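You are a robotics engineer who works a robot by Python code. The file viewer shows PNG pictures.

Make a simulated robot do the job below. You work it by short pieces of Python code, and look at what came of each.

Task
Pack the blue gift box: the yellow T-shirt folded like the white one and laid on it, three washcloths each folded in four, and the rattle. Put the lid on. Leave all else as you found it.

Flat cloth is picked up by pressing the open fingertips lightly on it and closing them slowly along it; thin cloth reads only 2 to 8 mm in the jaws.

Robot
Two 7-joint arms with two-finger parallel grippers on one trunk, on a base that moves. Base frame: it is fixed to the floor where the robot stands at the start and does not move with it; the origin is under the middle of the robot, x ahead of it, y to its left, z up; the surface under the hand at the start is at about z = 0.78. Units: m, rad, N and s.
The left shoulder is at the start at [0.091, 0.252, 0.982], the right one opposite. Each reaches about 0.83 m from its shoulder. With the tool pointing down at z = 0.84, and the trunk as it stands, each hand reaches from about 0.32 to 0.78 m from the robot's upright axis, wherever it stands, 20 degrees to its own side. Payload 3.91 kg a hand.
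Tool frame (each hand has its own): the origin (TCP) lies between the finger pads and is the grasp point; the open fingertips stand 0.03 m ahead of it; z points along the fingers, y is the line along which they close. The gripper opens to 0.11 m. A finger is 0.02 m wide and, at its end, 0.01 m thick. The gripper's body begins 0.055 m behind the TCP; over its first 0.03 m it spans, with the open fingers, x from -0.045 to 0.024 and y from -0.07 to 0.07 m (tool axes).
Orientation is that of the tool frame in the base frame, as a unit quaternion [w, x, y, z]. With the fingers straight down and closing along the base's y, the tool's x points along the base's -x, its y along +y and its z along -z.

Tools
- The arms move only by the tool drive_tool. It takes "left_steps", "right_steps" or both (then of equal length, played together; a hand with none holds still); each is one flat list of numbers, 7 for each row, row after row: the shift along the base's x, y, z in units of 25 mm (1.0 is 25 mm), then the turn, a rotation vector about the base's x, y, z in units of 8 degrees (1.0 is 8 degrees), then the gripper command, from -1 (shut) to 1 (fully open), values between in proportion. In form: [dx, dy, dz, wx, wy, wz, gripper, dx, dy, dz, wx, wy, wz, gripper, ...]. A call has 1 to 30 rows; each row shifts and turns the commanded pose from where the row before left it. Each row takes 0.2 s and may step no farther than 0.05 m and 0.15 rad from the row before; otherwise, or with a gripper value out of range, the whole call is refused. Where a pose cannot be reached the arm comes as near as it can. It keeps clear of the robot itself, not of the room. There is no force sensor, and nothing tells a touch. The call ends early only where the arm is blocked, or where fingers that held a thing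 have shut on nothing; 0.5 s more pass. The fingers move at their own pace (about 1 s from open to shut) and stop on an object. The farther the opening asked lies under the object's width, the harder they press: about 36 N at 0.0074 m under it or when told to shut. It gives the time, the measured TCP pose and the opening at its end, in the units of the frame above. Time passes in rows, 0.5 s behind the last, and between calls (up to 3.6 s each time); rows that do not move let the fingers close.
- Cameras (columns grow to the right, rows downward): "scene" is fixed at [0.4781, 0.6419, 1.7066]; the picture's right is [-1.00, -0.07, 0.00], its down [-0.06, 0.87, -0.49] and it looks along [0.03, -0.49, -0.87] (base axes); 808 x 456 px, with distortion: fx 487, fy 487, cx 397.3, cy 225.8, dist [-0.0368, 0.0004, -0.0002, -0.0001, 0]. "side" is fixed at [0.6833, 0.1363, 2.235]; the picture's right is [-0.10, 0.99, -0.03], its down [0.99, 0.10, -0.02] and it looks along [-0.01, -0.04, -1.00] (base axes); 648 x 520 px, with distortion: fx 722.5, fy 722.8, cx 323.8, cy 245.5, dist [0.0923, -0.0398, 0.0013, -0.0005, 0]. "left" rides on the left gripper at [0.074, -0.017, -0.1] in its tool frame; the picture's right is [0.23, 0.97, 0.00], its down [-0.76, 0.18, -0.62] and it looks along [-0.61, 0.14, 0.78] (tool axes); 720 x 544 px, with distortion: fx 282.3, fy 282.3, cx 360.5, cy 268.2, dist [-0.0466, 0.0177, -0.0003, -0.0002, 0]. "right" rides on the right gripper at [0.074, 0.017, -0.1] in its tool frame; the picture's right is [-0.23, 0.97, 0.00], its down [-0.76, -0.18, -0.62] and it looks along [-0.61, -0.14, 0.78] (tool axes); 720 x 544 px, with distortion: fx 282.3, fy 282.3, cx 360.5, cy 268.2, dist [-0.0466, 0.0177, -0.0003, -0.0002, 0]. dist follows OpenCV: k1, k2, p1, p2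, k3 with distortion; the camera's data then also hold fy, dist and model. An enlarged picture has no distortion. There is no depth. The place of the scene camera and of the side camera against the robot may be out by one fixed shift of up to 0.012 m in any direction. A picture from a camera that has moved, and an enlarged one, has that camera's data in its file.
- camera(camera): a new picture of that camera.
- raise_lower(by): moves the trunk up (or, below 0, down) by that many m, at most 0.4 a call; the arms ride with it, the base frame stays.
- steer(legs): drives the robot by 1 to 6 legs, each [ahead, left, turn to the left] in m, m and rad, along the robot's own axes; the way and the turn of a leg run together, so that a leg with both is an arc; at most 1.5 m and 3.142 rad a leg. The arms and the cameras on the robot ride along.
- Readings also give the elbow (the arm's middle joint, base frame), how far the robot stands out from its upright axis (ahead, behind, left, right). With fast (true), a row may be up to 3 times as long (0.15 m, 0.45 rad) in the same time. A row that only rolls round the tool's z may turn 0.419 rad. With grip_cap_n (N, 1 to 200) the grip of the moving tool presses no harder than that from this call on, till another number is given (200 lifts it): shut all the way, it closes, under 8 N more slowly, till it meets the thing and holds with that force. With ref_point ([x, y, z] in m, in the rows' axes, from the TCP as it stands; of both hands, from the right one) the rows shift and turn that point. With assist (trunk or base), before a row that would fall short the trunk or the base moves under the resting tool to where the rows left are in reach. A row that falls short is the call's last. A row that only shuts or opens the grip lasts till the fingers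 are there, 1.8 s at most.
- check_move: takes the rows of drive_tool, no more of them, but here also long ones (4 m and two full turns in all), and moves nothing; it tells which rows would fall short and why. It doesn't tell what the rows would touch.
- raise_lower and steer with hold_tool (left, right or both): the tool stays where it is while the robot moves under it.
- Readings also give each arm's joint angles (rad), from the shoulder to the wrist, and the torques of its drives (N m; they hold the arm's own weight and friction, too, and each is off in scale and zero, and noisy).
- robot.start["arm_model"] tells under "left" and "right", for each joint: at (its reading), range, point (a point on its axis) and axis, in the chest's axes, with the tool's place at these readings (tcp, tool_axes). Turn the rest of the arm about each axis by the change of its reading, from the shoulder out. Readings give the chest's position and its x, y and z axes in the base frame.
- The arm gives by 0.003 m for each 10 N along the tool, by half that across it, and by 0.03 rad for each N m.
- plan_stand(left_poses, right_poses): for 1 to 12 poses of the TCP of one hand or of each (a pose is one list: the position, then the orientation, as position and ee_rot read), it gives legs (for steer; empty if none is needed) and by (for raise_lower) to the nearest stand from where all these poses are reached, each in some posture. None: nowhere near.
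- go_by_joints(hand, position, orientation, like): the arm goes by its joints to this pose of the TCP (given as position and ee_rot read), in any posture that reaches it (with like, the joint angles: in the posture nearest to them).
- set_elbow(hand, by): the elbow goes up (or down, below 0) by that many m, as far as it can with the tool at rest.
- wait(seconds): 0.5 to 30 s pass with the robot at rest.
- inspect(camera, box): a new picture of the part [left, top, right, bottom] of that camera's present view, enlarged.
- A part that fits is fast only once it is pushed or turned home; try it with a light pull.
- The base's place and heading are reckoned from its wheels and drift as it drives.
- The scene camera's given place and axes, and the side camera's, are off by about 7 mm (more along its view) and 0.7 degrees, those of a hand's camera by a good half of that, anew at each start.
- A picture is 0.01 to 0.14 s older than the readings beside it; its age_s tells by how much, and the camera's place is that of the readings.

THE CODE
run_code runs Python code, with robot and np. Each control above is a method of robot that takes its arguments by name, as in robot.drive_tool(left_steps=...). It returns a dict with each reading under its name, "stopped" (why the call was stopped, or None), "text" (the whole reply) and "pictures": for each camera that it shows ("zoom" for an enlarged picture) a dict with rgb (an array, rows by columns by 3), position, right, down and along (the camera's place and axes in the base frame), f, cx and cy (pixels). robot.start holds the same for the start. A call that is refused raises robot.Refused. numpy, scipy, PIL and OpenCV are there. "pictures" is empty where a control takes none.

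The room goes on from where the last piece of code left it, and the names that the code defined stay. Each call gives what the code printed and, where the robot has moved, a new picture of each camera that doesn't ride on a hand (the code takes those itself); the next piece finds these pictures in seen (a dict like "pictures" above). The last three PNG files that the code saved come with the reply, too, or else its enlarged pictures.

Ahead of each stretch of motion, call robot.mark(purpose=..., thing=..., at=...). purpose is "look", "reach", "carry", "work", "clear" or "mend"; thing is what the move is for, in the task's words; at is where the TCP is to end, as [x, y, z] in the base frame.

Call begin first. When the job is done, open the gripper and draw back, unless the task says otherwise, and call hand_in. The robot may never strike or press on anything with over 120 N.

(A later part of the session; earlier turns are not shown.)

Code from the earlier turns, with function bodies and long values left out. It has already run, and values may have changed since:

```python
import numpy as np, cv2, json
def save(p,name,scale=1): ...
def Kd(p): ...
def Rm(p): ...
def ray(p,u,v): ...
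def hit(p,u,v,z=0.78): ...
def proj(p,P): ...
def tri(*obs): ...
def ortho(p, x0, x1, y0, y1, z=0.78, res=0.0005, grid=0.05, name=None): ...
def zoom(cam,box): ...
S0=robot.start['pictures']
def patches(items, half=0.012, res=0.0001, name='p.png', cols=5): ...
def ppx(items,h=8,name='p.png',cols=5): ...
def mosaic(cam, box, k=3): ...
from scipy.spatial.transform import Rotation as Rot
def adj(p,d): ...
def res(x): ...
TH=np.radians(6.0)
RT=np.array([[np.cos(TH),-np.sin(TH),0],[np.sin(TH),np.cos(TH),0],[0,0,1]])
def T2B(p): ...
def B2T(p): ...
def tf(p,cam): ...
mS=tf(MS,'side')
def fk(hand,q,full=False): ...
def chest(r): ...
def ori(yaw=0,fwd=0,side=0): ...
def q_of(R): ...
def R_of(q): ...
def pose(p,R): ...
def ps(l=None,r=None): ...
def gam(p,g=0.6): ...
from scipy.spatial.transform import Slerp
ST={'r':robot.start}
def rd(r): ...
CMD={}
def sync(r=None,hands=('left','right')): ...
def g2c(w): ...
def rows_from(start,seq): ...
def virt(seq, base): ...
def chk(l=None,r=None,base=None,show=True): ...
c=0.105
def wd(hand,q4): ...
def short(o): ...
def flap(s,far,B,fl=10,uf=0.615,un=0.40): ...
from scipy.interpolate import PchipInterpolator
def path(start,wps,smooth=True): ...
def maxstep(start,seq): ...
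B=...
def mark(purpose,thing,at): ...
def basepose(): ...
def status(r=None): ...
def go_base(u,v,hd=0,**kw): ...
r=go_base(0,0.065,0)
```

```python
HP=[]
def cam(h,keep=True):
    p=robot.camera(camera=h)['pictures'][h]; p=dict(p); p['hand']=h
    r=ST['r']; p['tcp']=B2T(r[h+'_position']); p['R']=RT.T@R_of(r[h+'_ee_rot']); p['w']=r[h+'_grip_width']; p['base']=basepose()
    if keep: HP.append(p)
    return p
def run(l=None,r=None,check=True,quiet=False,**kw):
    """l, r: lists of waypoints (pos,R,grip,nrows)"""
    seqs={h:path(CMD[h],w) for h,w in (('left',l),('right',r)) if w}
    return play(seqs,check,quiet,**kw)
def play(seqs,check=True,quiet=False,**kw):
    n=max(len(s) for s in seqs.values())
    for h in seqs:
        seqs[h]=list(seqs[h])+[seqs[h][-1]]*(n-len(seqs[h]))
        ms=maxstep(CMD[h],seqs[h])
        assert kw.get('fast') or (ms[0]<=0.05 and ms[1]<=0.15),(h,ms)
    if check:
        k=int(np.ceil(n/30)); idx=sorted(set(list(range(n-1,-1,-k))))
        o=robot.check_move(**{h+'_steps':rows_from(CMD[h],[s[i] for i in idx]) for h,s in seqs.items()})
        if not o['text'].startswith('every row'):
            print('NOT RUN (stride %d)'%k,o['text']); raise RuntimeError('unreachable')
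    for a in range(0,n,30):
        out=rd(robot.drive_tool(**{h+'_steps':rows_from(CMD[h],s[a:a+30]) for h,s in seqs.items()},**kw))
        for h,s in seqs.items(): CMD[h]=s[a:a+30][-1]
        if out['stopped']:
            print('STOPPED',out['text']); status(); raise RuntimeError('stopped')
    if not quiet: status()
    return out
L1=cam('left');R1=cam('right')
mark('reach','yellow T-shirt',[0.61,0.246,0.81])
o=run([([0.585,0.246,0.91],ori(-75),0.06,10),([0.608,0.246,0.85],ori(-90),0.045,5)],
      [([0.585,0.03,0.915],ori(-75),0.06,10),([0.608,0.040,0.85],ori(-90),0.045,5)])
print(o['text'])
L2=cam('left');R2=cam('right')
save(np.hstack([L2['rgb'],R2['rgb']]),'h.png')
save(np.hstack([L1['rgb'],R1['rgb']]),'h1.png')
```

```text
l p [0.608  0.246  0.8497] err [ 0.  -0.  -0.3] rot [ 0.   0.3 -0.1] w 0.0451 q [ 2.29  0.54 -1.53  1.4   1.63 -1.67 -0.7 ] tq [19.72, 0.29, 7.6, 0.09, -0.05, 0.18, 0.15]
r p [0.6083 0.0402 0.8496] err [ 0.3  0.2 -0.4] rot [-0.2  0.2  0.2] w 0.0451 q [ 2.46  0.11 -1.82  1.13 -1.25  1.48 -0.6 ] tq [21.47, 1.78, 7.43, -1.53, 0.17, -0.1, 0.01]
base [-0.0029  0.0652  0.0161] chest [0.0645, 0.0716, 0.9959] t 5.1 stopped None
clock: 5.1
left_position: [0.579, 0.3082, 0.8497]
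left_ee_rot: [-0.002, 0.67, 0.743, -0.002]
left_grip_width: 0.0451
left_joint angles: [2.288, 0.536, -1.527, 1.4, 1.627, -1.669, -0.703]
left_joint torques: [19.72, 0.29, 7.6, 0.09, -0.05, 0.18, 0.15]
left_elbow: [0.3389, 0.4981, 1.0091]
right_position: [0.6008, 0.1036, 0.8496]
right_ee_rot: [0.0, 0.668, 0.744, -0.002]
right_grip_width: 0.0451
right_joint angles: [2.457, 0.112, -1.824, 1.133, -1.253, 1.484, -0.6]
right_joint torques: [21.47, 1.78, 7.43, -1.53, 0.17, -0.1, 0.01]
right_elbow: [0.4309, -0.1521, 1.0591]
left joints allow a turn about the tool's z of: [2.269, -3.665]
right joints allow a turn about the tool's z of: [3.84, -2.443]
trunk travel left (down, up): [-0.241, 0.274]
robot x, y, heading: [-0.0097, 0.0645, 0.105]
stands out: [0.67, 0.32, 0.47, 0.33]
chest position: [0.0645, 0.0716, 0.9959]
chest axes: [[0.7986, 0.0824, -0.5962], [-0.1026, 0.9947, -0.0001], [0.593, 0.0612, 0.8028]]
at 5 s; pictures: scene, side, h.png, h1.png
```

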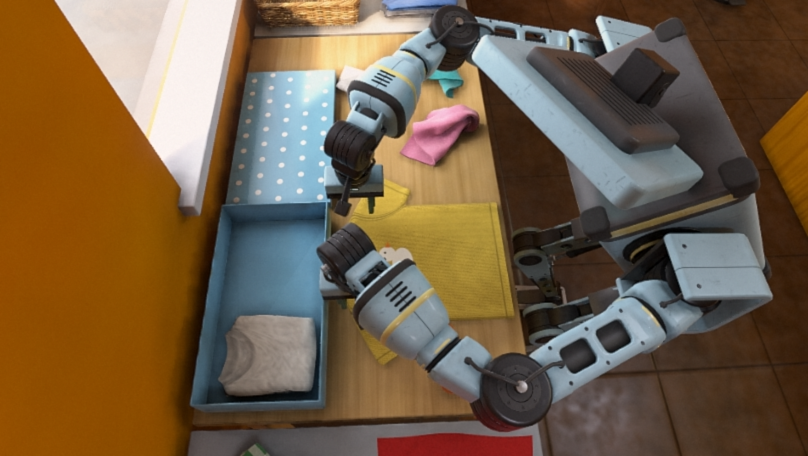

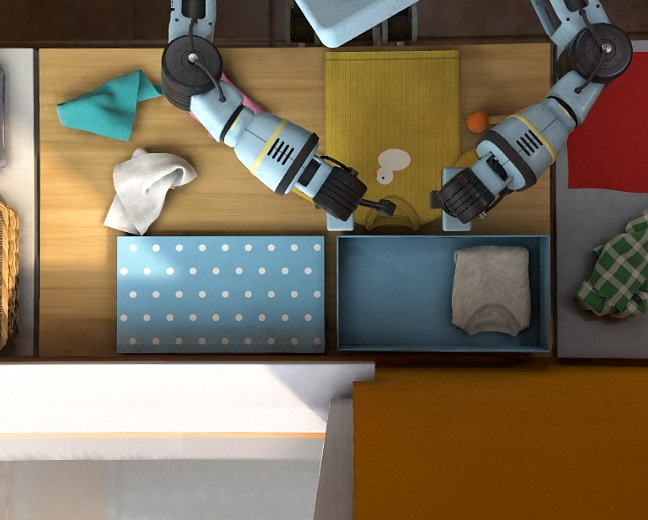

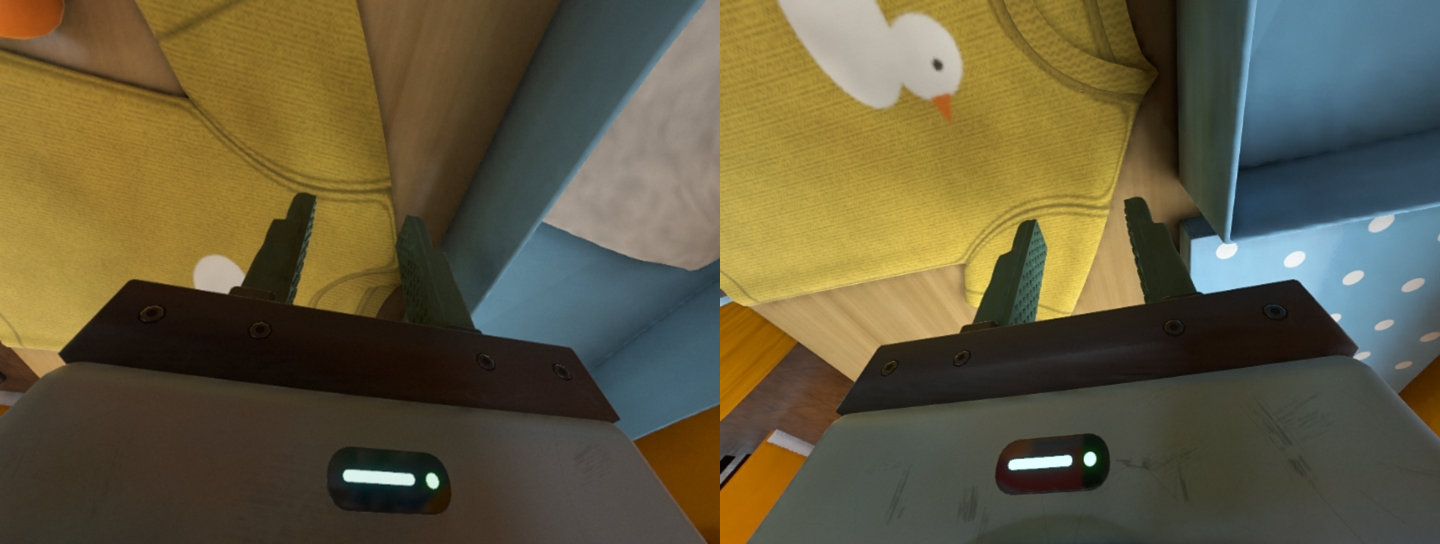

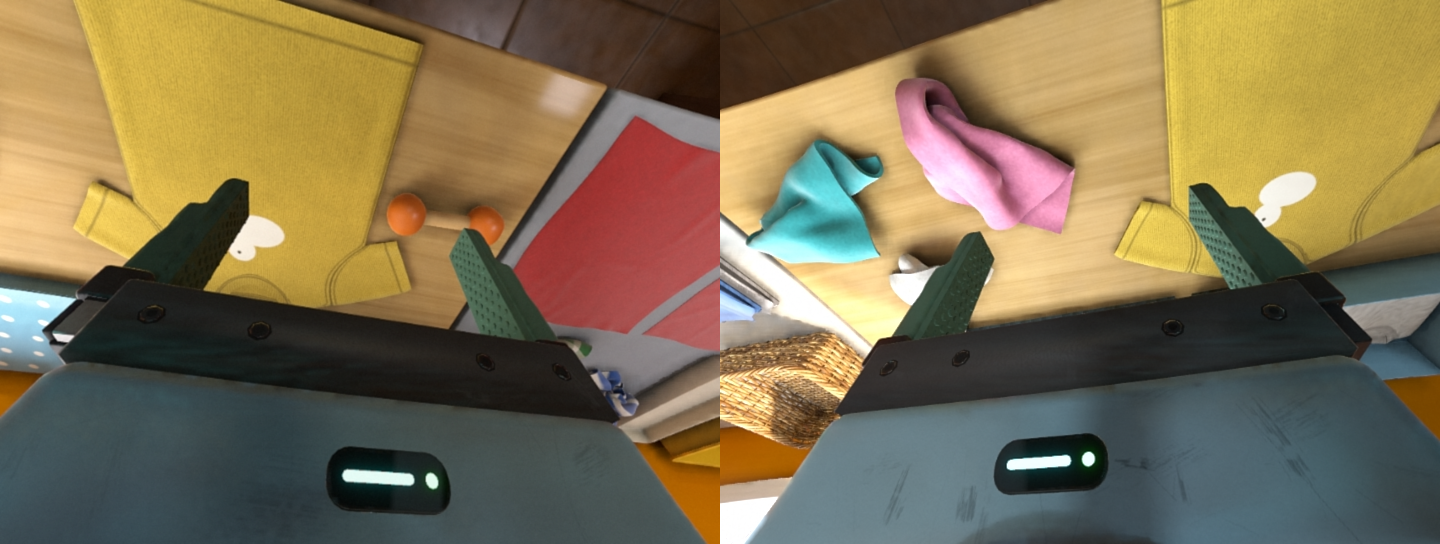

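```python
HC={'left':np.zeros(6),'right':np.zeros(6)}   # mount correction in tool axes
def hp(p,d=None):
    "hand picture in table axes with mount correction"
    q=tf(p,'x'); d=HC[p['hand']] if d is None else d
    return adj(q,np.r_[p['R']@d[:3],p['R']@d[3:]])
def tips(tcp,R,w):
    out=[]
    for s in (-1,1):
        out.append([tcp+R@np.array([x,s*(w/2+y),0.03]) for x,y in ((0.01,0),(0.01,0.01),(-0.01,0.01),(-0.01,0))])
    return np.array(out)
def overlay(p,box=(240,140,480,320),k=3,polys=()):
    q=hp(p); im=cv2.resize(p['rgb'][box[1]:box[3],box[0]:box[2]],None,fx=k,fy=k,interpolation=cv2.INTER_CUBIC)
    im=(255*(im/255.)**0.75).astype(np.uint8)
    for f,col in [(f,(255,0,0)) for f in tips(p['tcp'],p['R'],p['w'])]+[(f,(0,0,255)) for f in polys]:
        uv=((proj(q,f)-box[:2]+0.5)*k-0.5)
        cv2.polylines(im,[np.round(uv*8).astype(np.int32)],True,col,1,cv2.LINE_AA,3)
    return im
save(np.hstack([overlay(L2),overlay(R2)]),'h.png')
a=ortho(hp(L2),0.45,0.72,-0.05,0.36,z=0.783,res=0.0007); b=ortho(hp(R2),0.45,0.72,-0.08,0.33,z=0.783,res=0.0007)
a2=ortho(mS,0.45,0.72,-0.05,0.36,z=0.783,res=0.0007); b2=ortho(mS,0.45,0.72,-0.08,0.33,z=0.783,res=0.0007)
save(np.vstack([np.hstack([a,b]),np.hstack([a2,b2])]),'o.png')
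```

```text
at 5 s; pictures: h.png, o.png
```

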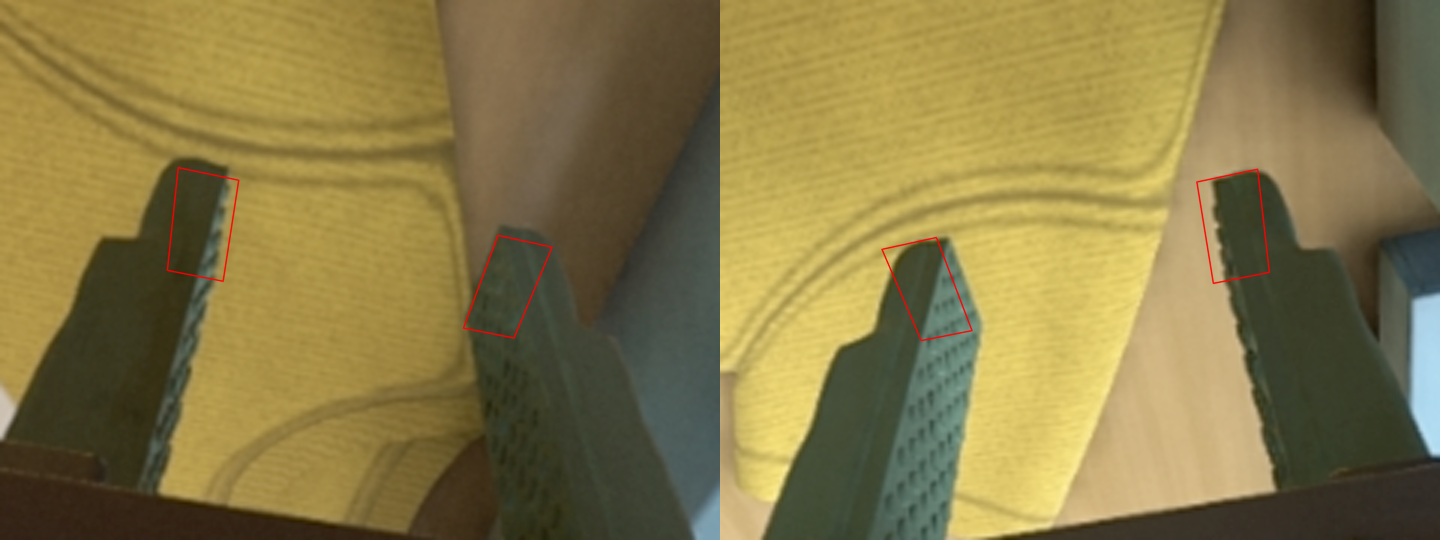

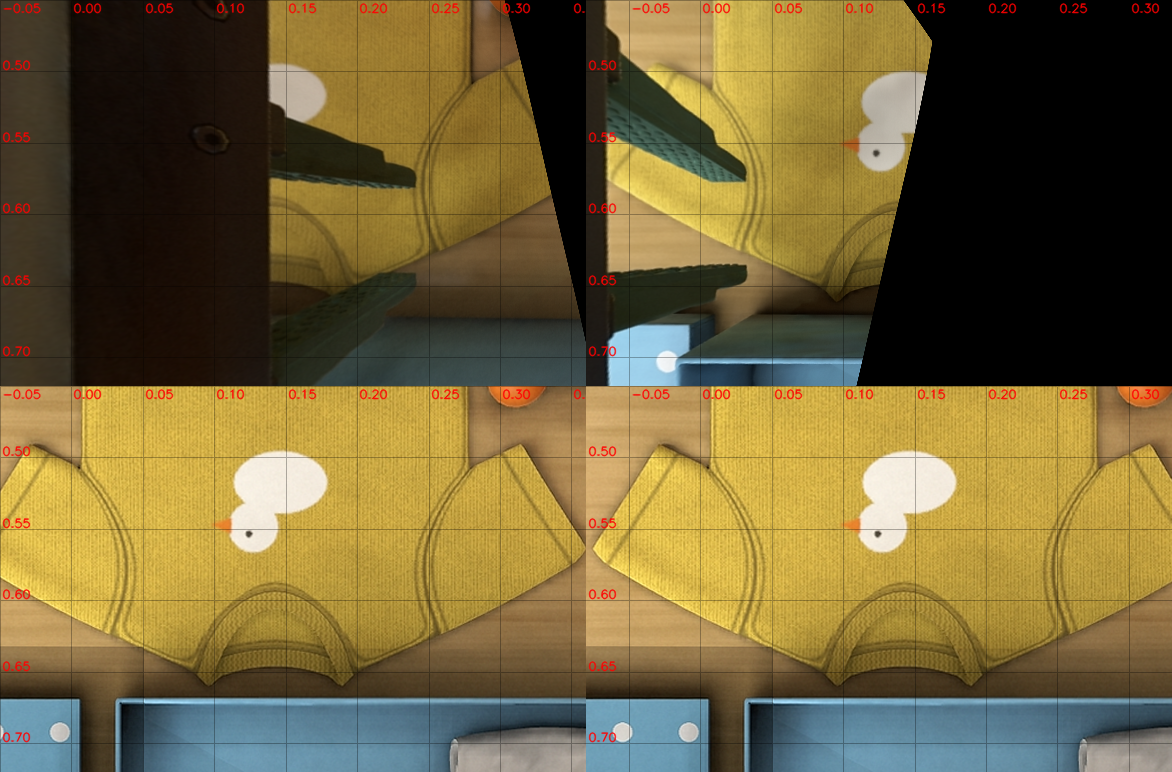

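```python
def jac_force(h,r=None):
    r=r or ST['r']; cp,cR=chest(r); q=r[h+'_joint angles']
    P,Q,pts,axs=fk(h,q,True)
    J=np.array([np.cross(axs[i],P-pts[i]) for i in range(7)])@cR.T@RT   # rows: d p/dq in table axes
    return J
o=run([([0.609,0.245,0.813],ori(-90),0.045,5)],[([0.608,0.040,0.813],ori(-90),0.045,5)])
for h in ('left','right'): print(jac_force(h)[:,2])
o=run([([0.609,0.245,0.809],ori(-90),0.045,2)],[([0.608,0.040,0.809],ori(-90),0.045,2)])
```

```text
l p [0.609  0.2452 0.8156] err [-0.   0.2  2.6] rot [0.  0.2 0. ] w 0.0451 q [ 2.23  0.54 -1.54  1.41  1.58 -1.62 -0.7 ] tq [16.88, -0.75, 6.01, 0.1, 0.14, 0.28, 0.09]
r p [0.608  0.0402 0.813 ] err [0.  0.2 0. ] rot [-0.2  0.1  0.2] w 0.0451 q [ 2.4   0.12 -1.85  1.15 -1.29  1.43 -0.59] tq [20.87, 0.96, 7.33, -1.59, 0.25, 0.0, 0.0]
base [-0.0029  0.0652  0.0161] chest [0.0642, 0.0715, 0.996] t 6.5 stopped None
[ 0.5212  0.0014  0.3277 -0.0017  0.0005 -0.0003 -0.    ]
[ 0.5206  0.0438  0.2825 -0.0884 -0.0003  0.0012  0.    ]
l p [0.609  0.2453 0.8155] err [-0.   0.3  6.5] rot [-0.1  0.1  0. ] w 0.0451 q [ 2.23  0.54 -1.54  1.4   1.58 -1.62 -0.7 ] tq [14.23, -1.2, 4.41, 0.02, 0.08, 0.36, 0.08]
r p [0.6079 0.0401 0.8125] err [-0.1  0.1  3.5] rot [-0.2  0.2  0.2] w 0.0451 q [ 2.4   0.11 -1.84  1.15 -1.29  1.43 -0.59] tq [17.14, 0.03, 6.18, -1.08, 0.05, -0.13, 0.07]
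base [-0.003   0.0652  0.0161] chest [0.0633, 0.0713, 0.9963] t 7.2 stopped None
at 7 s; pictures: scene, side
```

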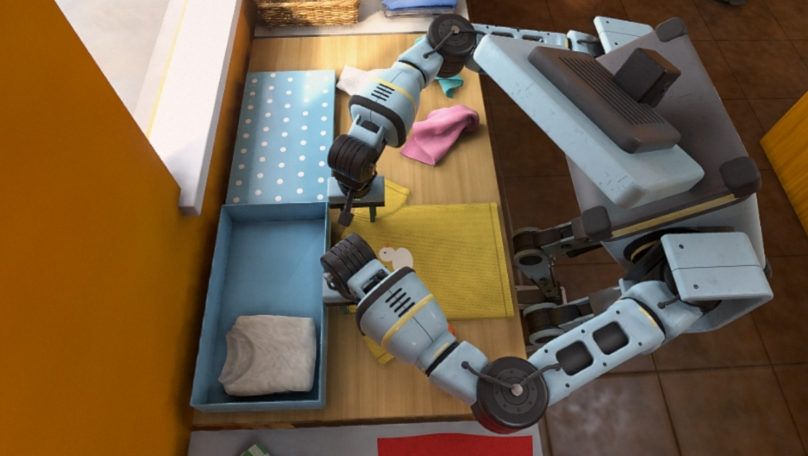

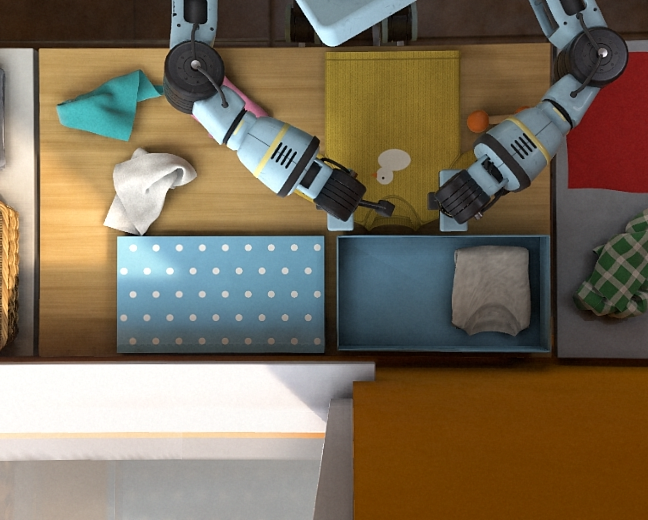

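```python
def pinch(hands,z=None,n=6):
    d={}
    for h in hands:
        p,R,g=CMD[h]; p=p.copy()
        if z and h in z: p[2]=z[h]
        ws=list(np.linspace(g,0.015,n+1)[1:])+[0.0,0.0]
        d[h]=[(p,R,w) for w in ws]
    return play(d,check=False)
La=cam('left');Ra=cam('right')
o=pinch(('left','right'),{'left':0.812,'right':0.809})
Lb=cam('left');Rb=cam('right')
save(np.vstack([np.hstack([overlay(La),overlay(Ra)]),np.hstack([overlay(Lb),overlay(Rb)])]),'h.png')
```

```text
l p [0.6082 0.2445 0.816 ] err [-0.8 -0.5  4. ] rot [-0.2  0.  -0.2] w 0.0039 q [ 2.23  0.54 -1.53  1.41  1.58 -1.62 -0.7 ] tq [16.78, 0.53, 5.38, -0.51, -0.42, 0.19, 0.12]
r p [0.6069 0.0404 0.8127] err [-1.1  0.4  3.7] rot [ 0.2 -0.1 -0.1] w 0.0056 q [ 2.4   0.12 -1.84  1.16 -1.29  1.42 -0.58] tq [17.78, 0.93, 5.66, -1.44, -0.26, 0.09, 0.06]
base [-0.003   0.0652  0.0161] chest [0.0634, 0.0714, 0.9961] t 14.2 stopped None
at 14 s; pictures: scene, side, h.png
```

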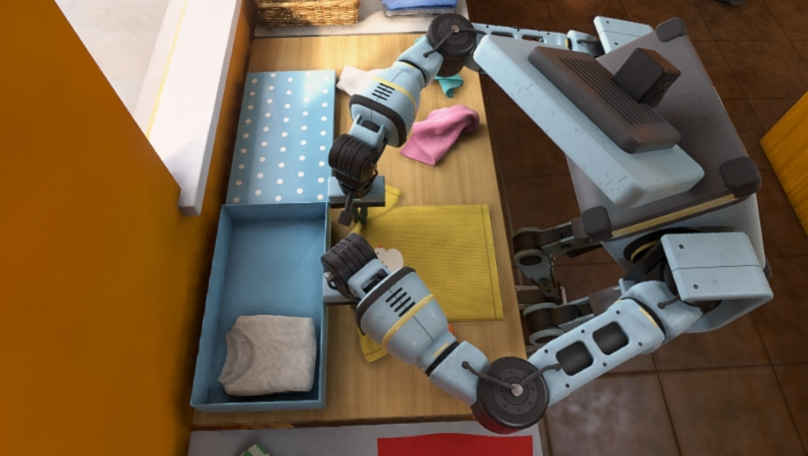

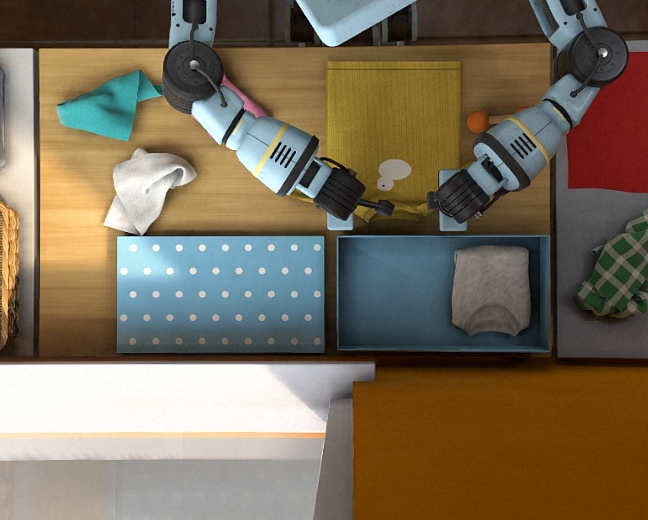

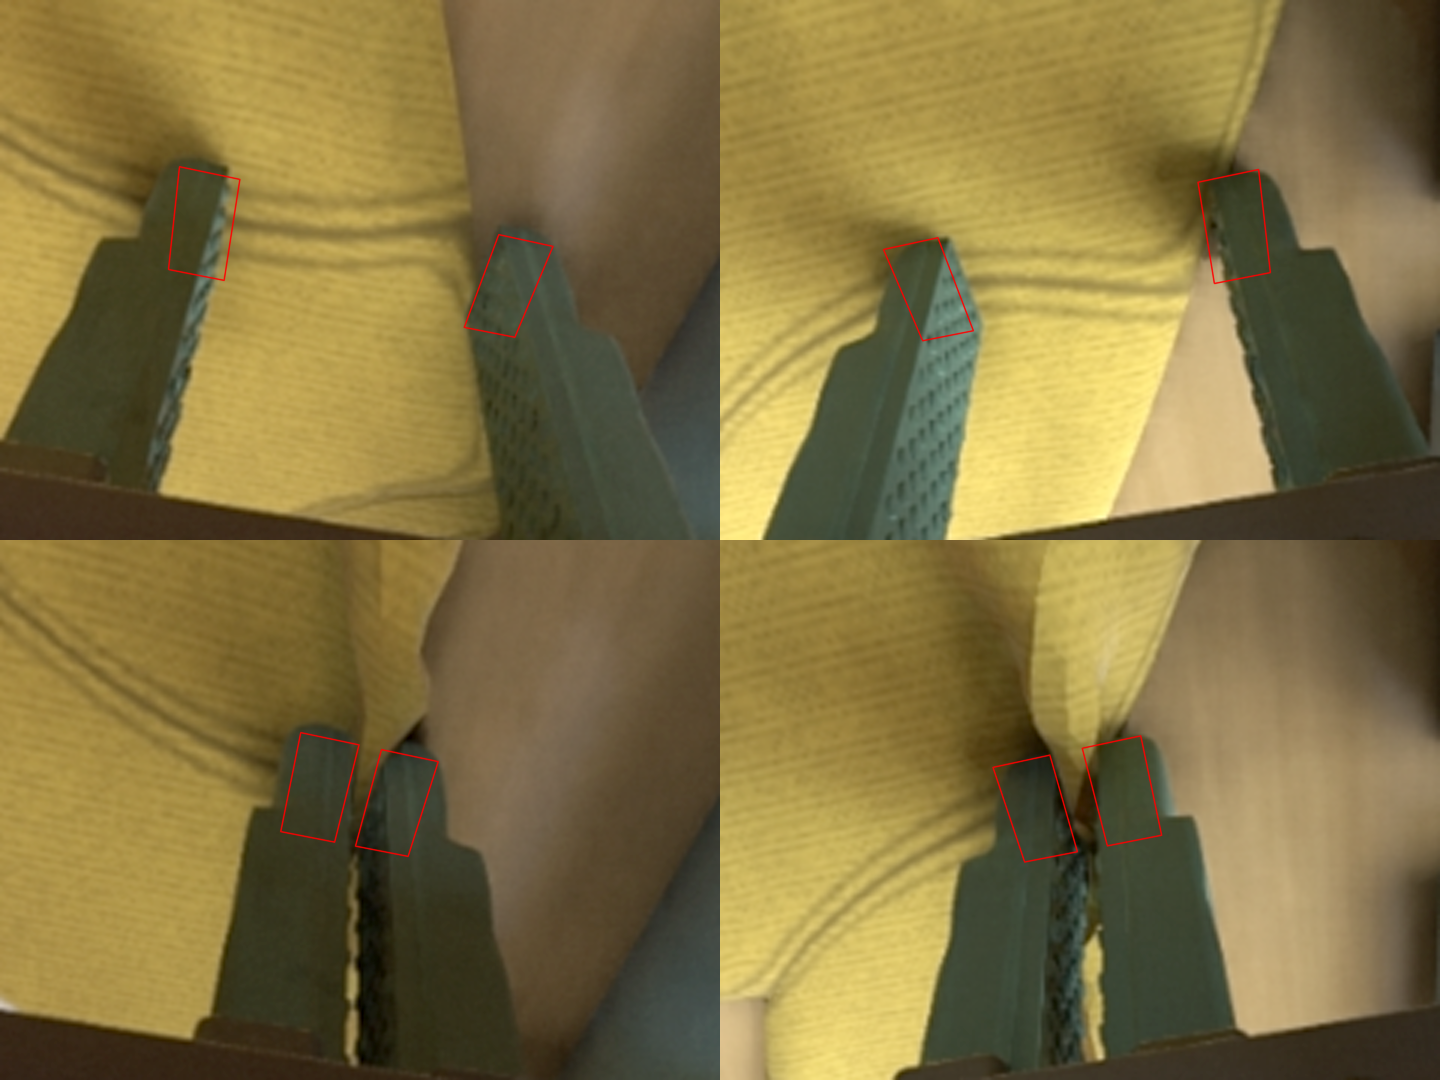

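```python
def both(wps,vl,vr):
    return [([w[0][0],w[0][1]+vl,w[0][2]],)+tuple(w[1:]) for w in wps],[([w[0][0],w[0][1]+vr,w[0][2]],)+tuple(w[1:]) for w in wps]
mark('work','yellow T-shirt',[0.635,0.21,1.115])
l,r=both([([0.600,0.140,0.87],ori(-90,0),0,4),([0.605,0.122,1.0],ori(-90,10),0,6),([0.635,0.107,1.115],ori(-90,22),0,8)],0.1025,-0.1025)
o=run(l,r)
La=cam('left');Ra=cam('right')
save(np.hstack([La['rgb'],Ra['rgb']]),'h.png')
save(zoom('scene',[250,60,500,400]),'z.png')
```

```text
l p [0.635  0.2097 1.115 ] err [-0.   0.2  0. ] rot [-0.1  0.2 -0.1] w 0.0039 q [ 2.7   0.34 -1.4   1.1   1.57 -1.8  -0.8 ] tq [19.52, 0.5, 5.62, -0.86, -0.32, 0.29, 0.15]
r p [0.6349 0.0051 1.1153] err [-0.1  0.6  0.3] rot [-0.1  0.   0.1] w 0.0034 q [ 2.86  0.11 -1.72  0.92 -1.3   1.63 -0.77] tq [18.71, 2.46, 5.81, -2.57, -0.32, -0.37, 0.13]
base [-0.003   0.0652  0.0161] chest [0.0651, 0.0716, 0.9936] t 18.3 stopped None
at 19 s; pictures: scene, side, h.png, z.png
```

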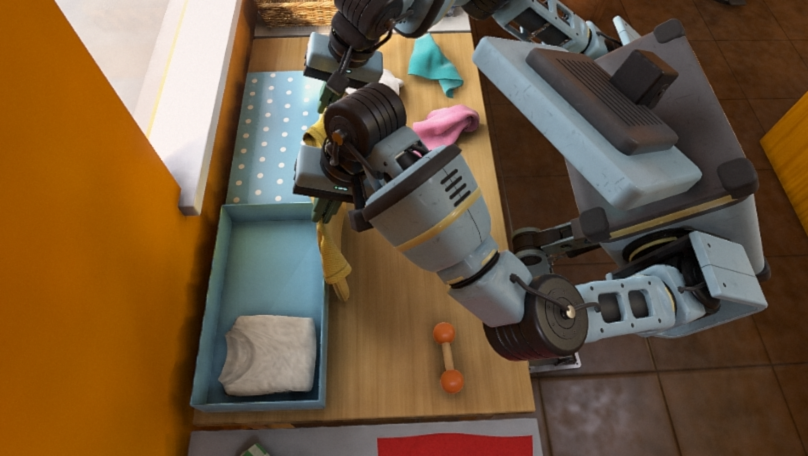

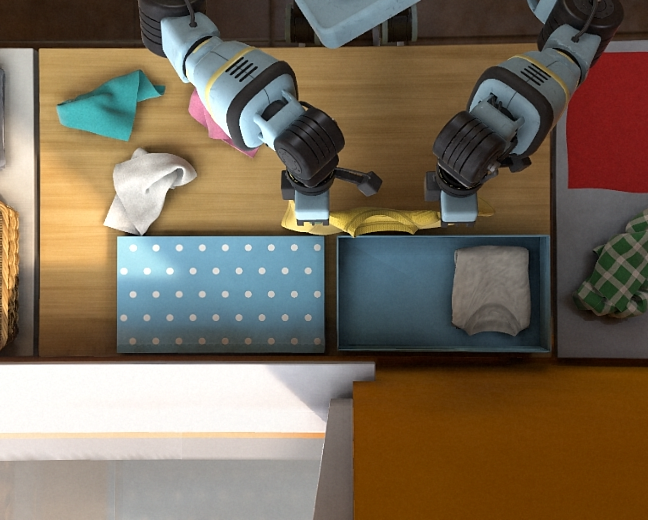

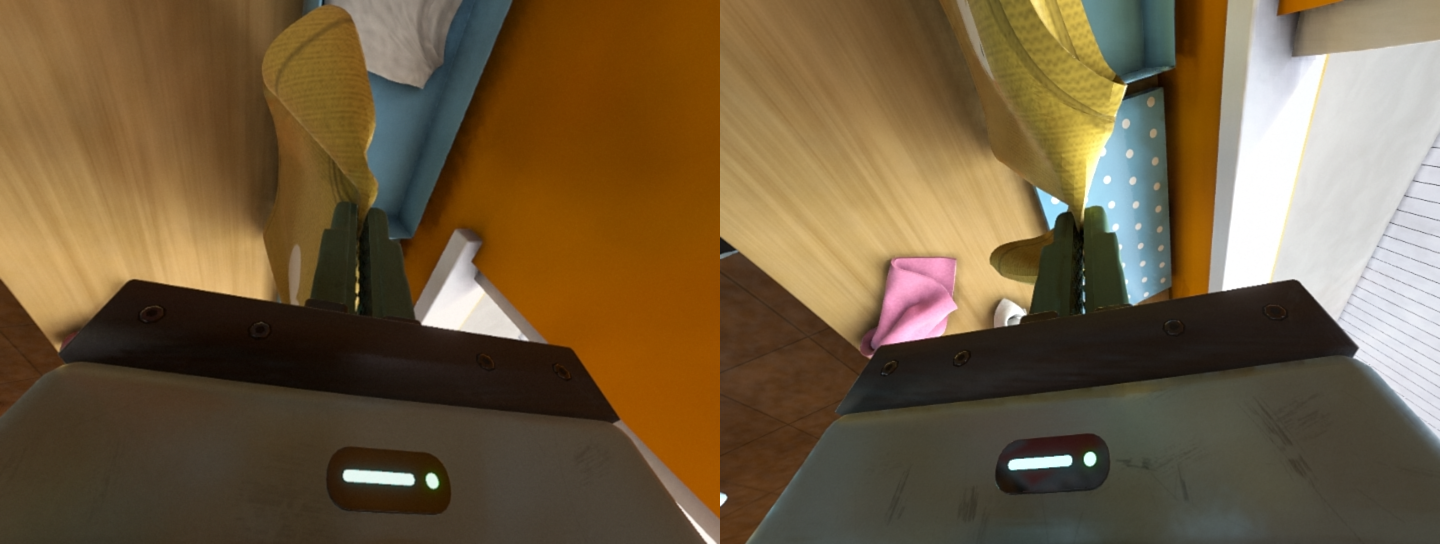

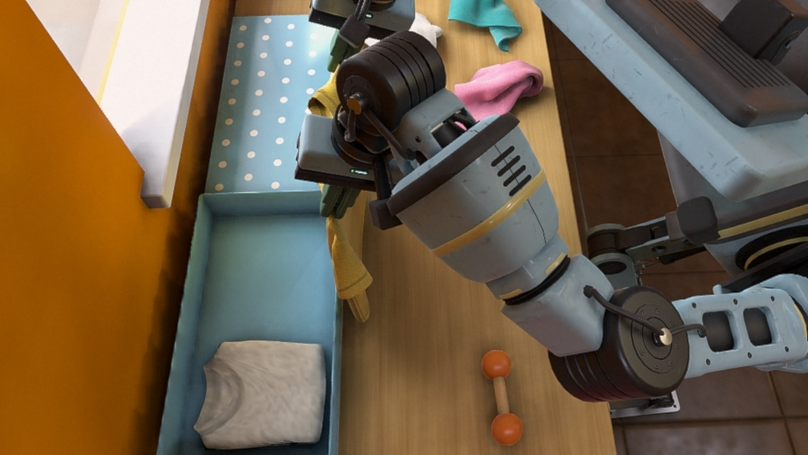

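```python
mark('work','yellow T-shirt',[0.34,0.21,0.822])
l,r=both([([0.612,0.107,1.085],ori(-90,22),0,3),([0.570,0.107,1.056],ori(-90,20),0,3),([0.46,0.107,0.945],ori(-90,15),0,7),([0.38,0.108,0.865],ori(-90,8),0,5),([0.340,0.108,0.823],ori(-90,3),0,5)],0.1025,-0.1025)
o=run(l,r)
La=cam('left');Ra=cam('right')
save(np.hstack([La['rgb'],Ra['rgb']]),'h.png')
def look(box=(0.26,0.72,-0.2,0.46),z=0.785,res=0.0006,name='o.png',cam='side',k=None):
    base=tf(S0[cam],cam); u0,u1,v0,v1=box
    uv=proj(base,[[a,b,z] for a in (u0,u1) for b in (v0,v1)]); H,W=base['rgb'].shape[:2]
    bx=[max(0,uv[:,0].min()-3),max(0,uv[:,1].min()-3),min(W,uv[:,0].max()+3),min(H,uv[:,1].max()+3)]
    p=tf(zoom(cam,bx),cam)
    ortho(p,u0,u1,v0,v1,z=z,res=res,name=name); return p
p=look()
```

```text
l p [0.3397 0.2103 0.8235] err [-0.3 -0.2  0.5] rot [-0.  -0.2  0.1] w 0.0036 q [ 2.32  0.74 -1.55  2.48  1.64 -1.57  0.18] tq [12.33, 0.09, 5.46, -0.57, 0.01, 0.02, 0.08]
r p [0.3403 0.0058 0.8233] err [0.3 0.3 0.3] rot [ 0.2 -0.3 -0.2] w 0.0034 q [ 2.46  0.41 -1.68  2.32 -1.46  1.43  0.33] tq [13.72, 0.22, 7.47, -1.22, 0.2, -0.01, 0.02]
base [-0.003   0.0652  0.0161] chest [0.0651, 0.0715, 0.9936] t 24.6 stopped None
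at 25 s; pictures: scene, side, h.png, o.png
```

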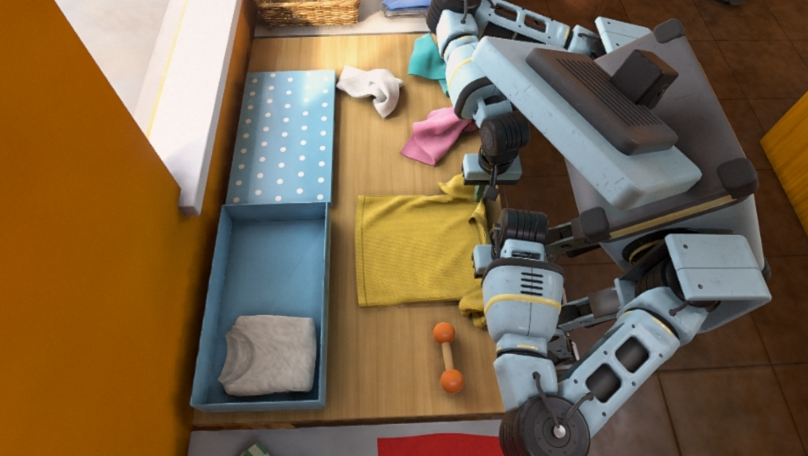

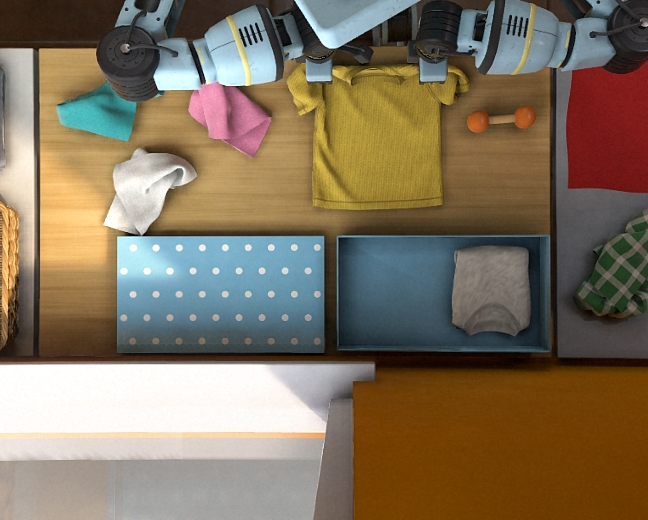

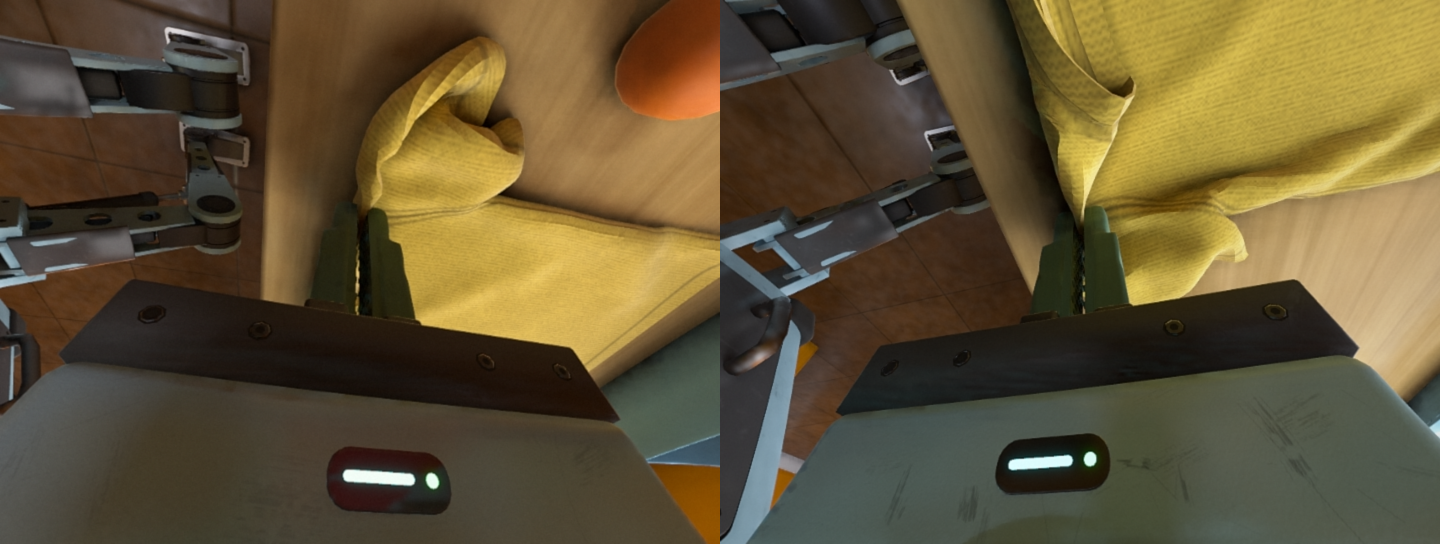

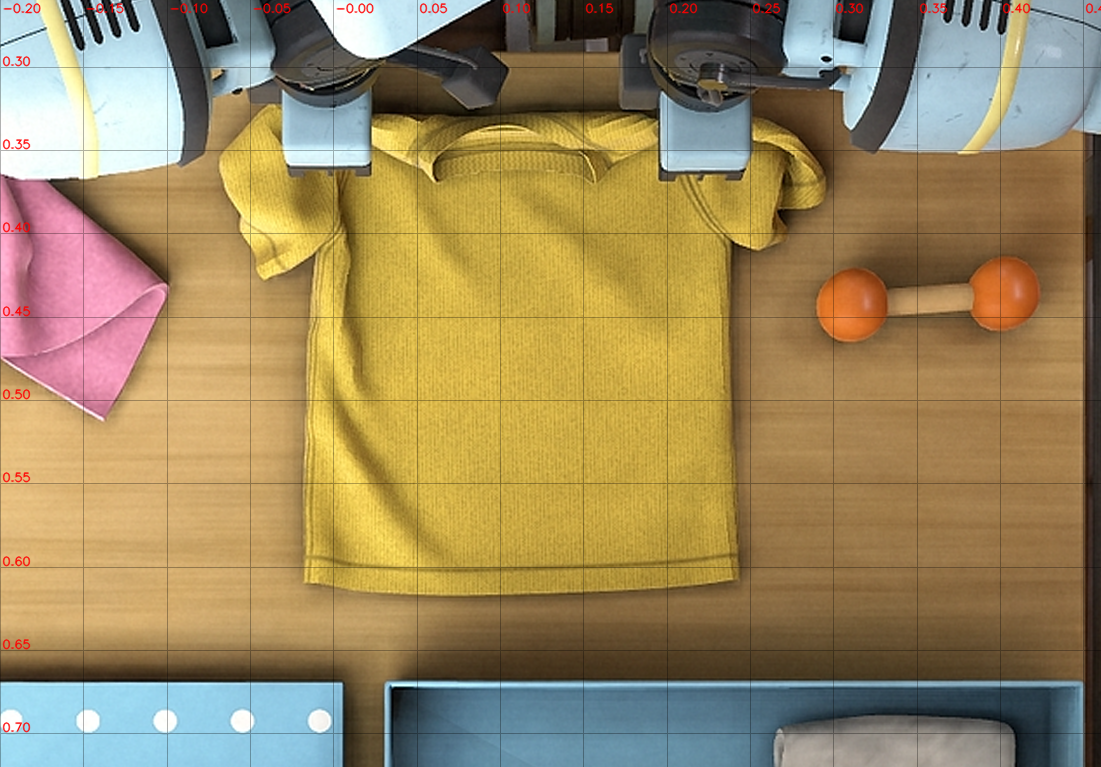

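```python
mark('clear','yellow T-shirt',[0.31,0.21,0.83])
l,r=both([([0.325,0.108,0.823],ori(-90,-3),0.03,3),([0.305,0.108,0.825],ori(-90,-10),0.045,3)],0.1025,-0.1025)
o=run(l,r)
La=cam('left');Ra=cam('right')
save(np.hstack([La['rgb'],Ra['rgb']]),'h.png')
p=look()
```

```text
l p [0.3046 0.2106 0.8256] err [-0.4  0.1  0.6] rot [ 0.1 -0.   0.3] w 0.0448 q [ 2.28  0.74 -1.52  2.46  1.86 -1.57  0.16] tq [12.37, -0.44, 5.81, -1.0, 0.33, 0.06, 0.08]
r p [0.3052 0.0054 0.8256] err [ 0.2 -0.1  0.6] rot [-0.  -0.  -0.1] w 0.0454 q [ 2.4   0.42 -1.62  2.3  -1.26  1.43  0.28] tq [13.44, 0.48, 7.67, -0.52, 0.39, -0.04, 0.03]
base [-0.003   0.0652  0.0161] chest [0.065, 0.0715, 0.9936] t 26.3 stopped None
at 27 s; pictures: scene, side, h.png, o.png
```

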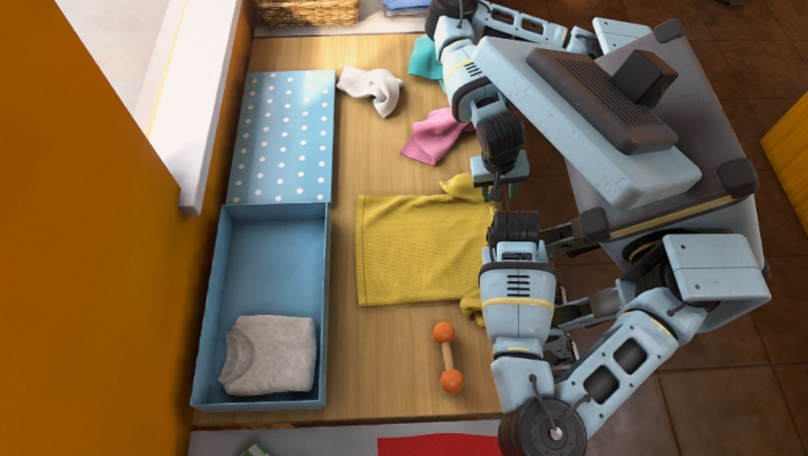

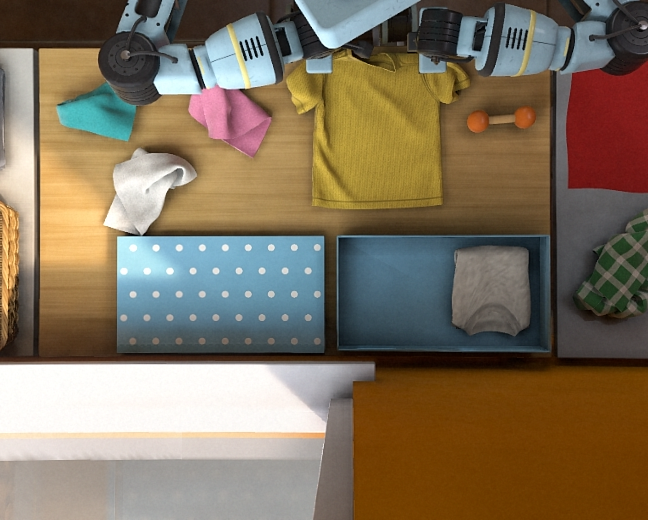

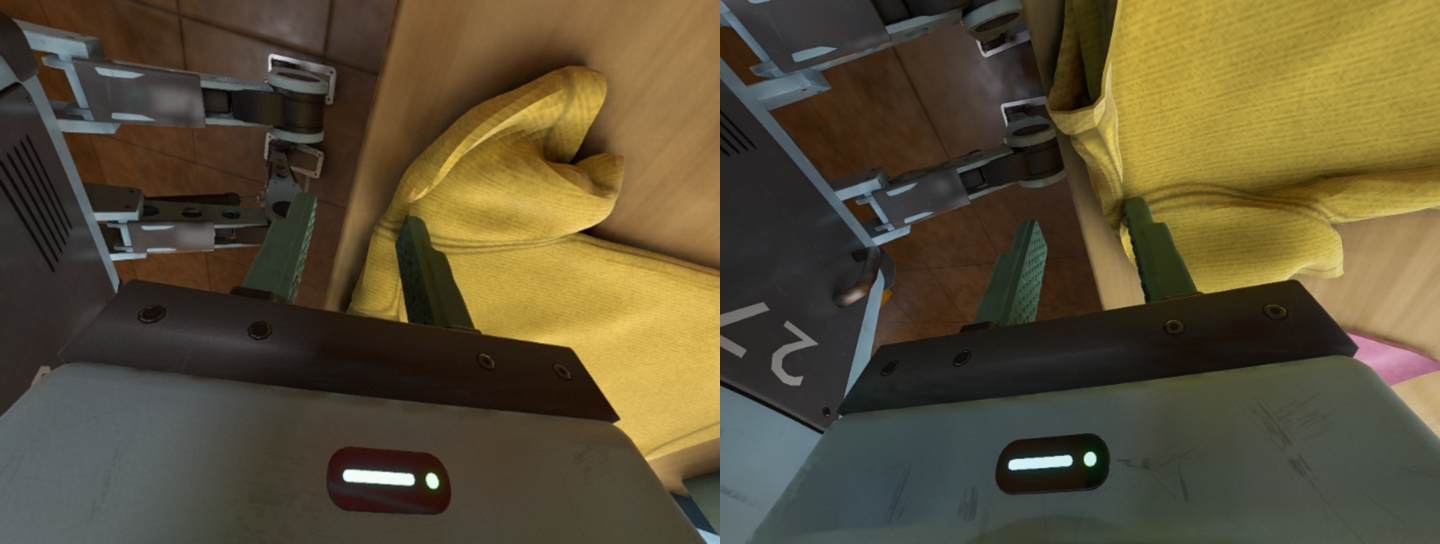

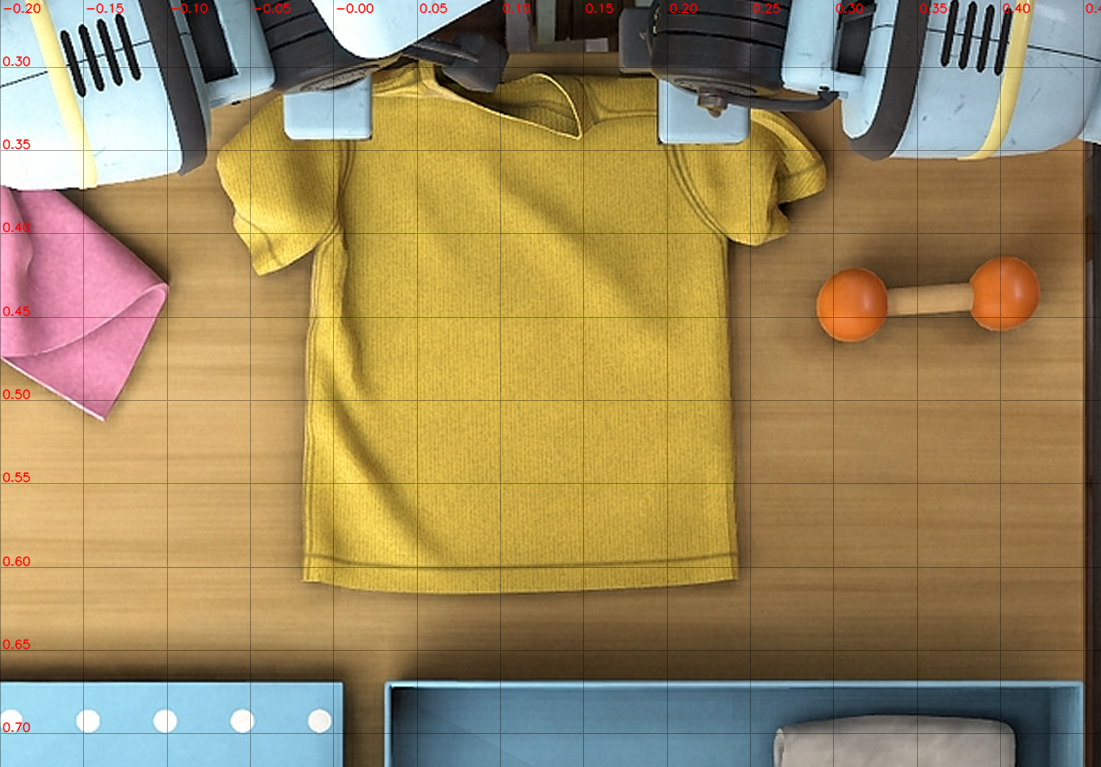

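```python
mark('work','yellow T-shirt',[0.27,0.21,0.825])
l,r=both([([0.270,0.108,0.824],ori(-90,-20),0.025,6)],0.1025,-0.1025)
r=[(np.array(w[0])-[0,0,0.003],)+w[1:] for w in r]
o=run(l,r)
La=cam('left');Ra=cam('right')
save(np.hstack([La['rgb'],Ra['rgb']]),'h.png')
p=look((0.22,0.68,-0.2,0.46))
```

```text
l p [0.27   0.2109 0.8238] err [ 0.   0.4 -0.2] rot [-0.1 -0.1 -0.2] w 0.0249 q [ 2.25  0.74 -1.53  2.47  1.99 -1.53  0.15] tq [12.25, -0.2, 6.02, -0.54, 0.49, 0.27, 0.07]
r p [0.2702 0.0053 0.8217] err [ 0.2 -0.2  0.7] rot [-0.2 -0.   0. ] w 0.0255 q [ 2.34  0.41 -1.62  2.31 -1.14  1.4   0.27] tq [13.58, -0.66, 7.61, 0.1, 0.38, -0.27, 0.09]
base [-0.003   0.0652  0.0161] chest [0.0646, 0.0714, 0.9944] t 28.3 stopped None
at 28 s; pictures: scene, side, h.png, o.png
```

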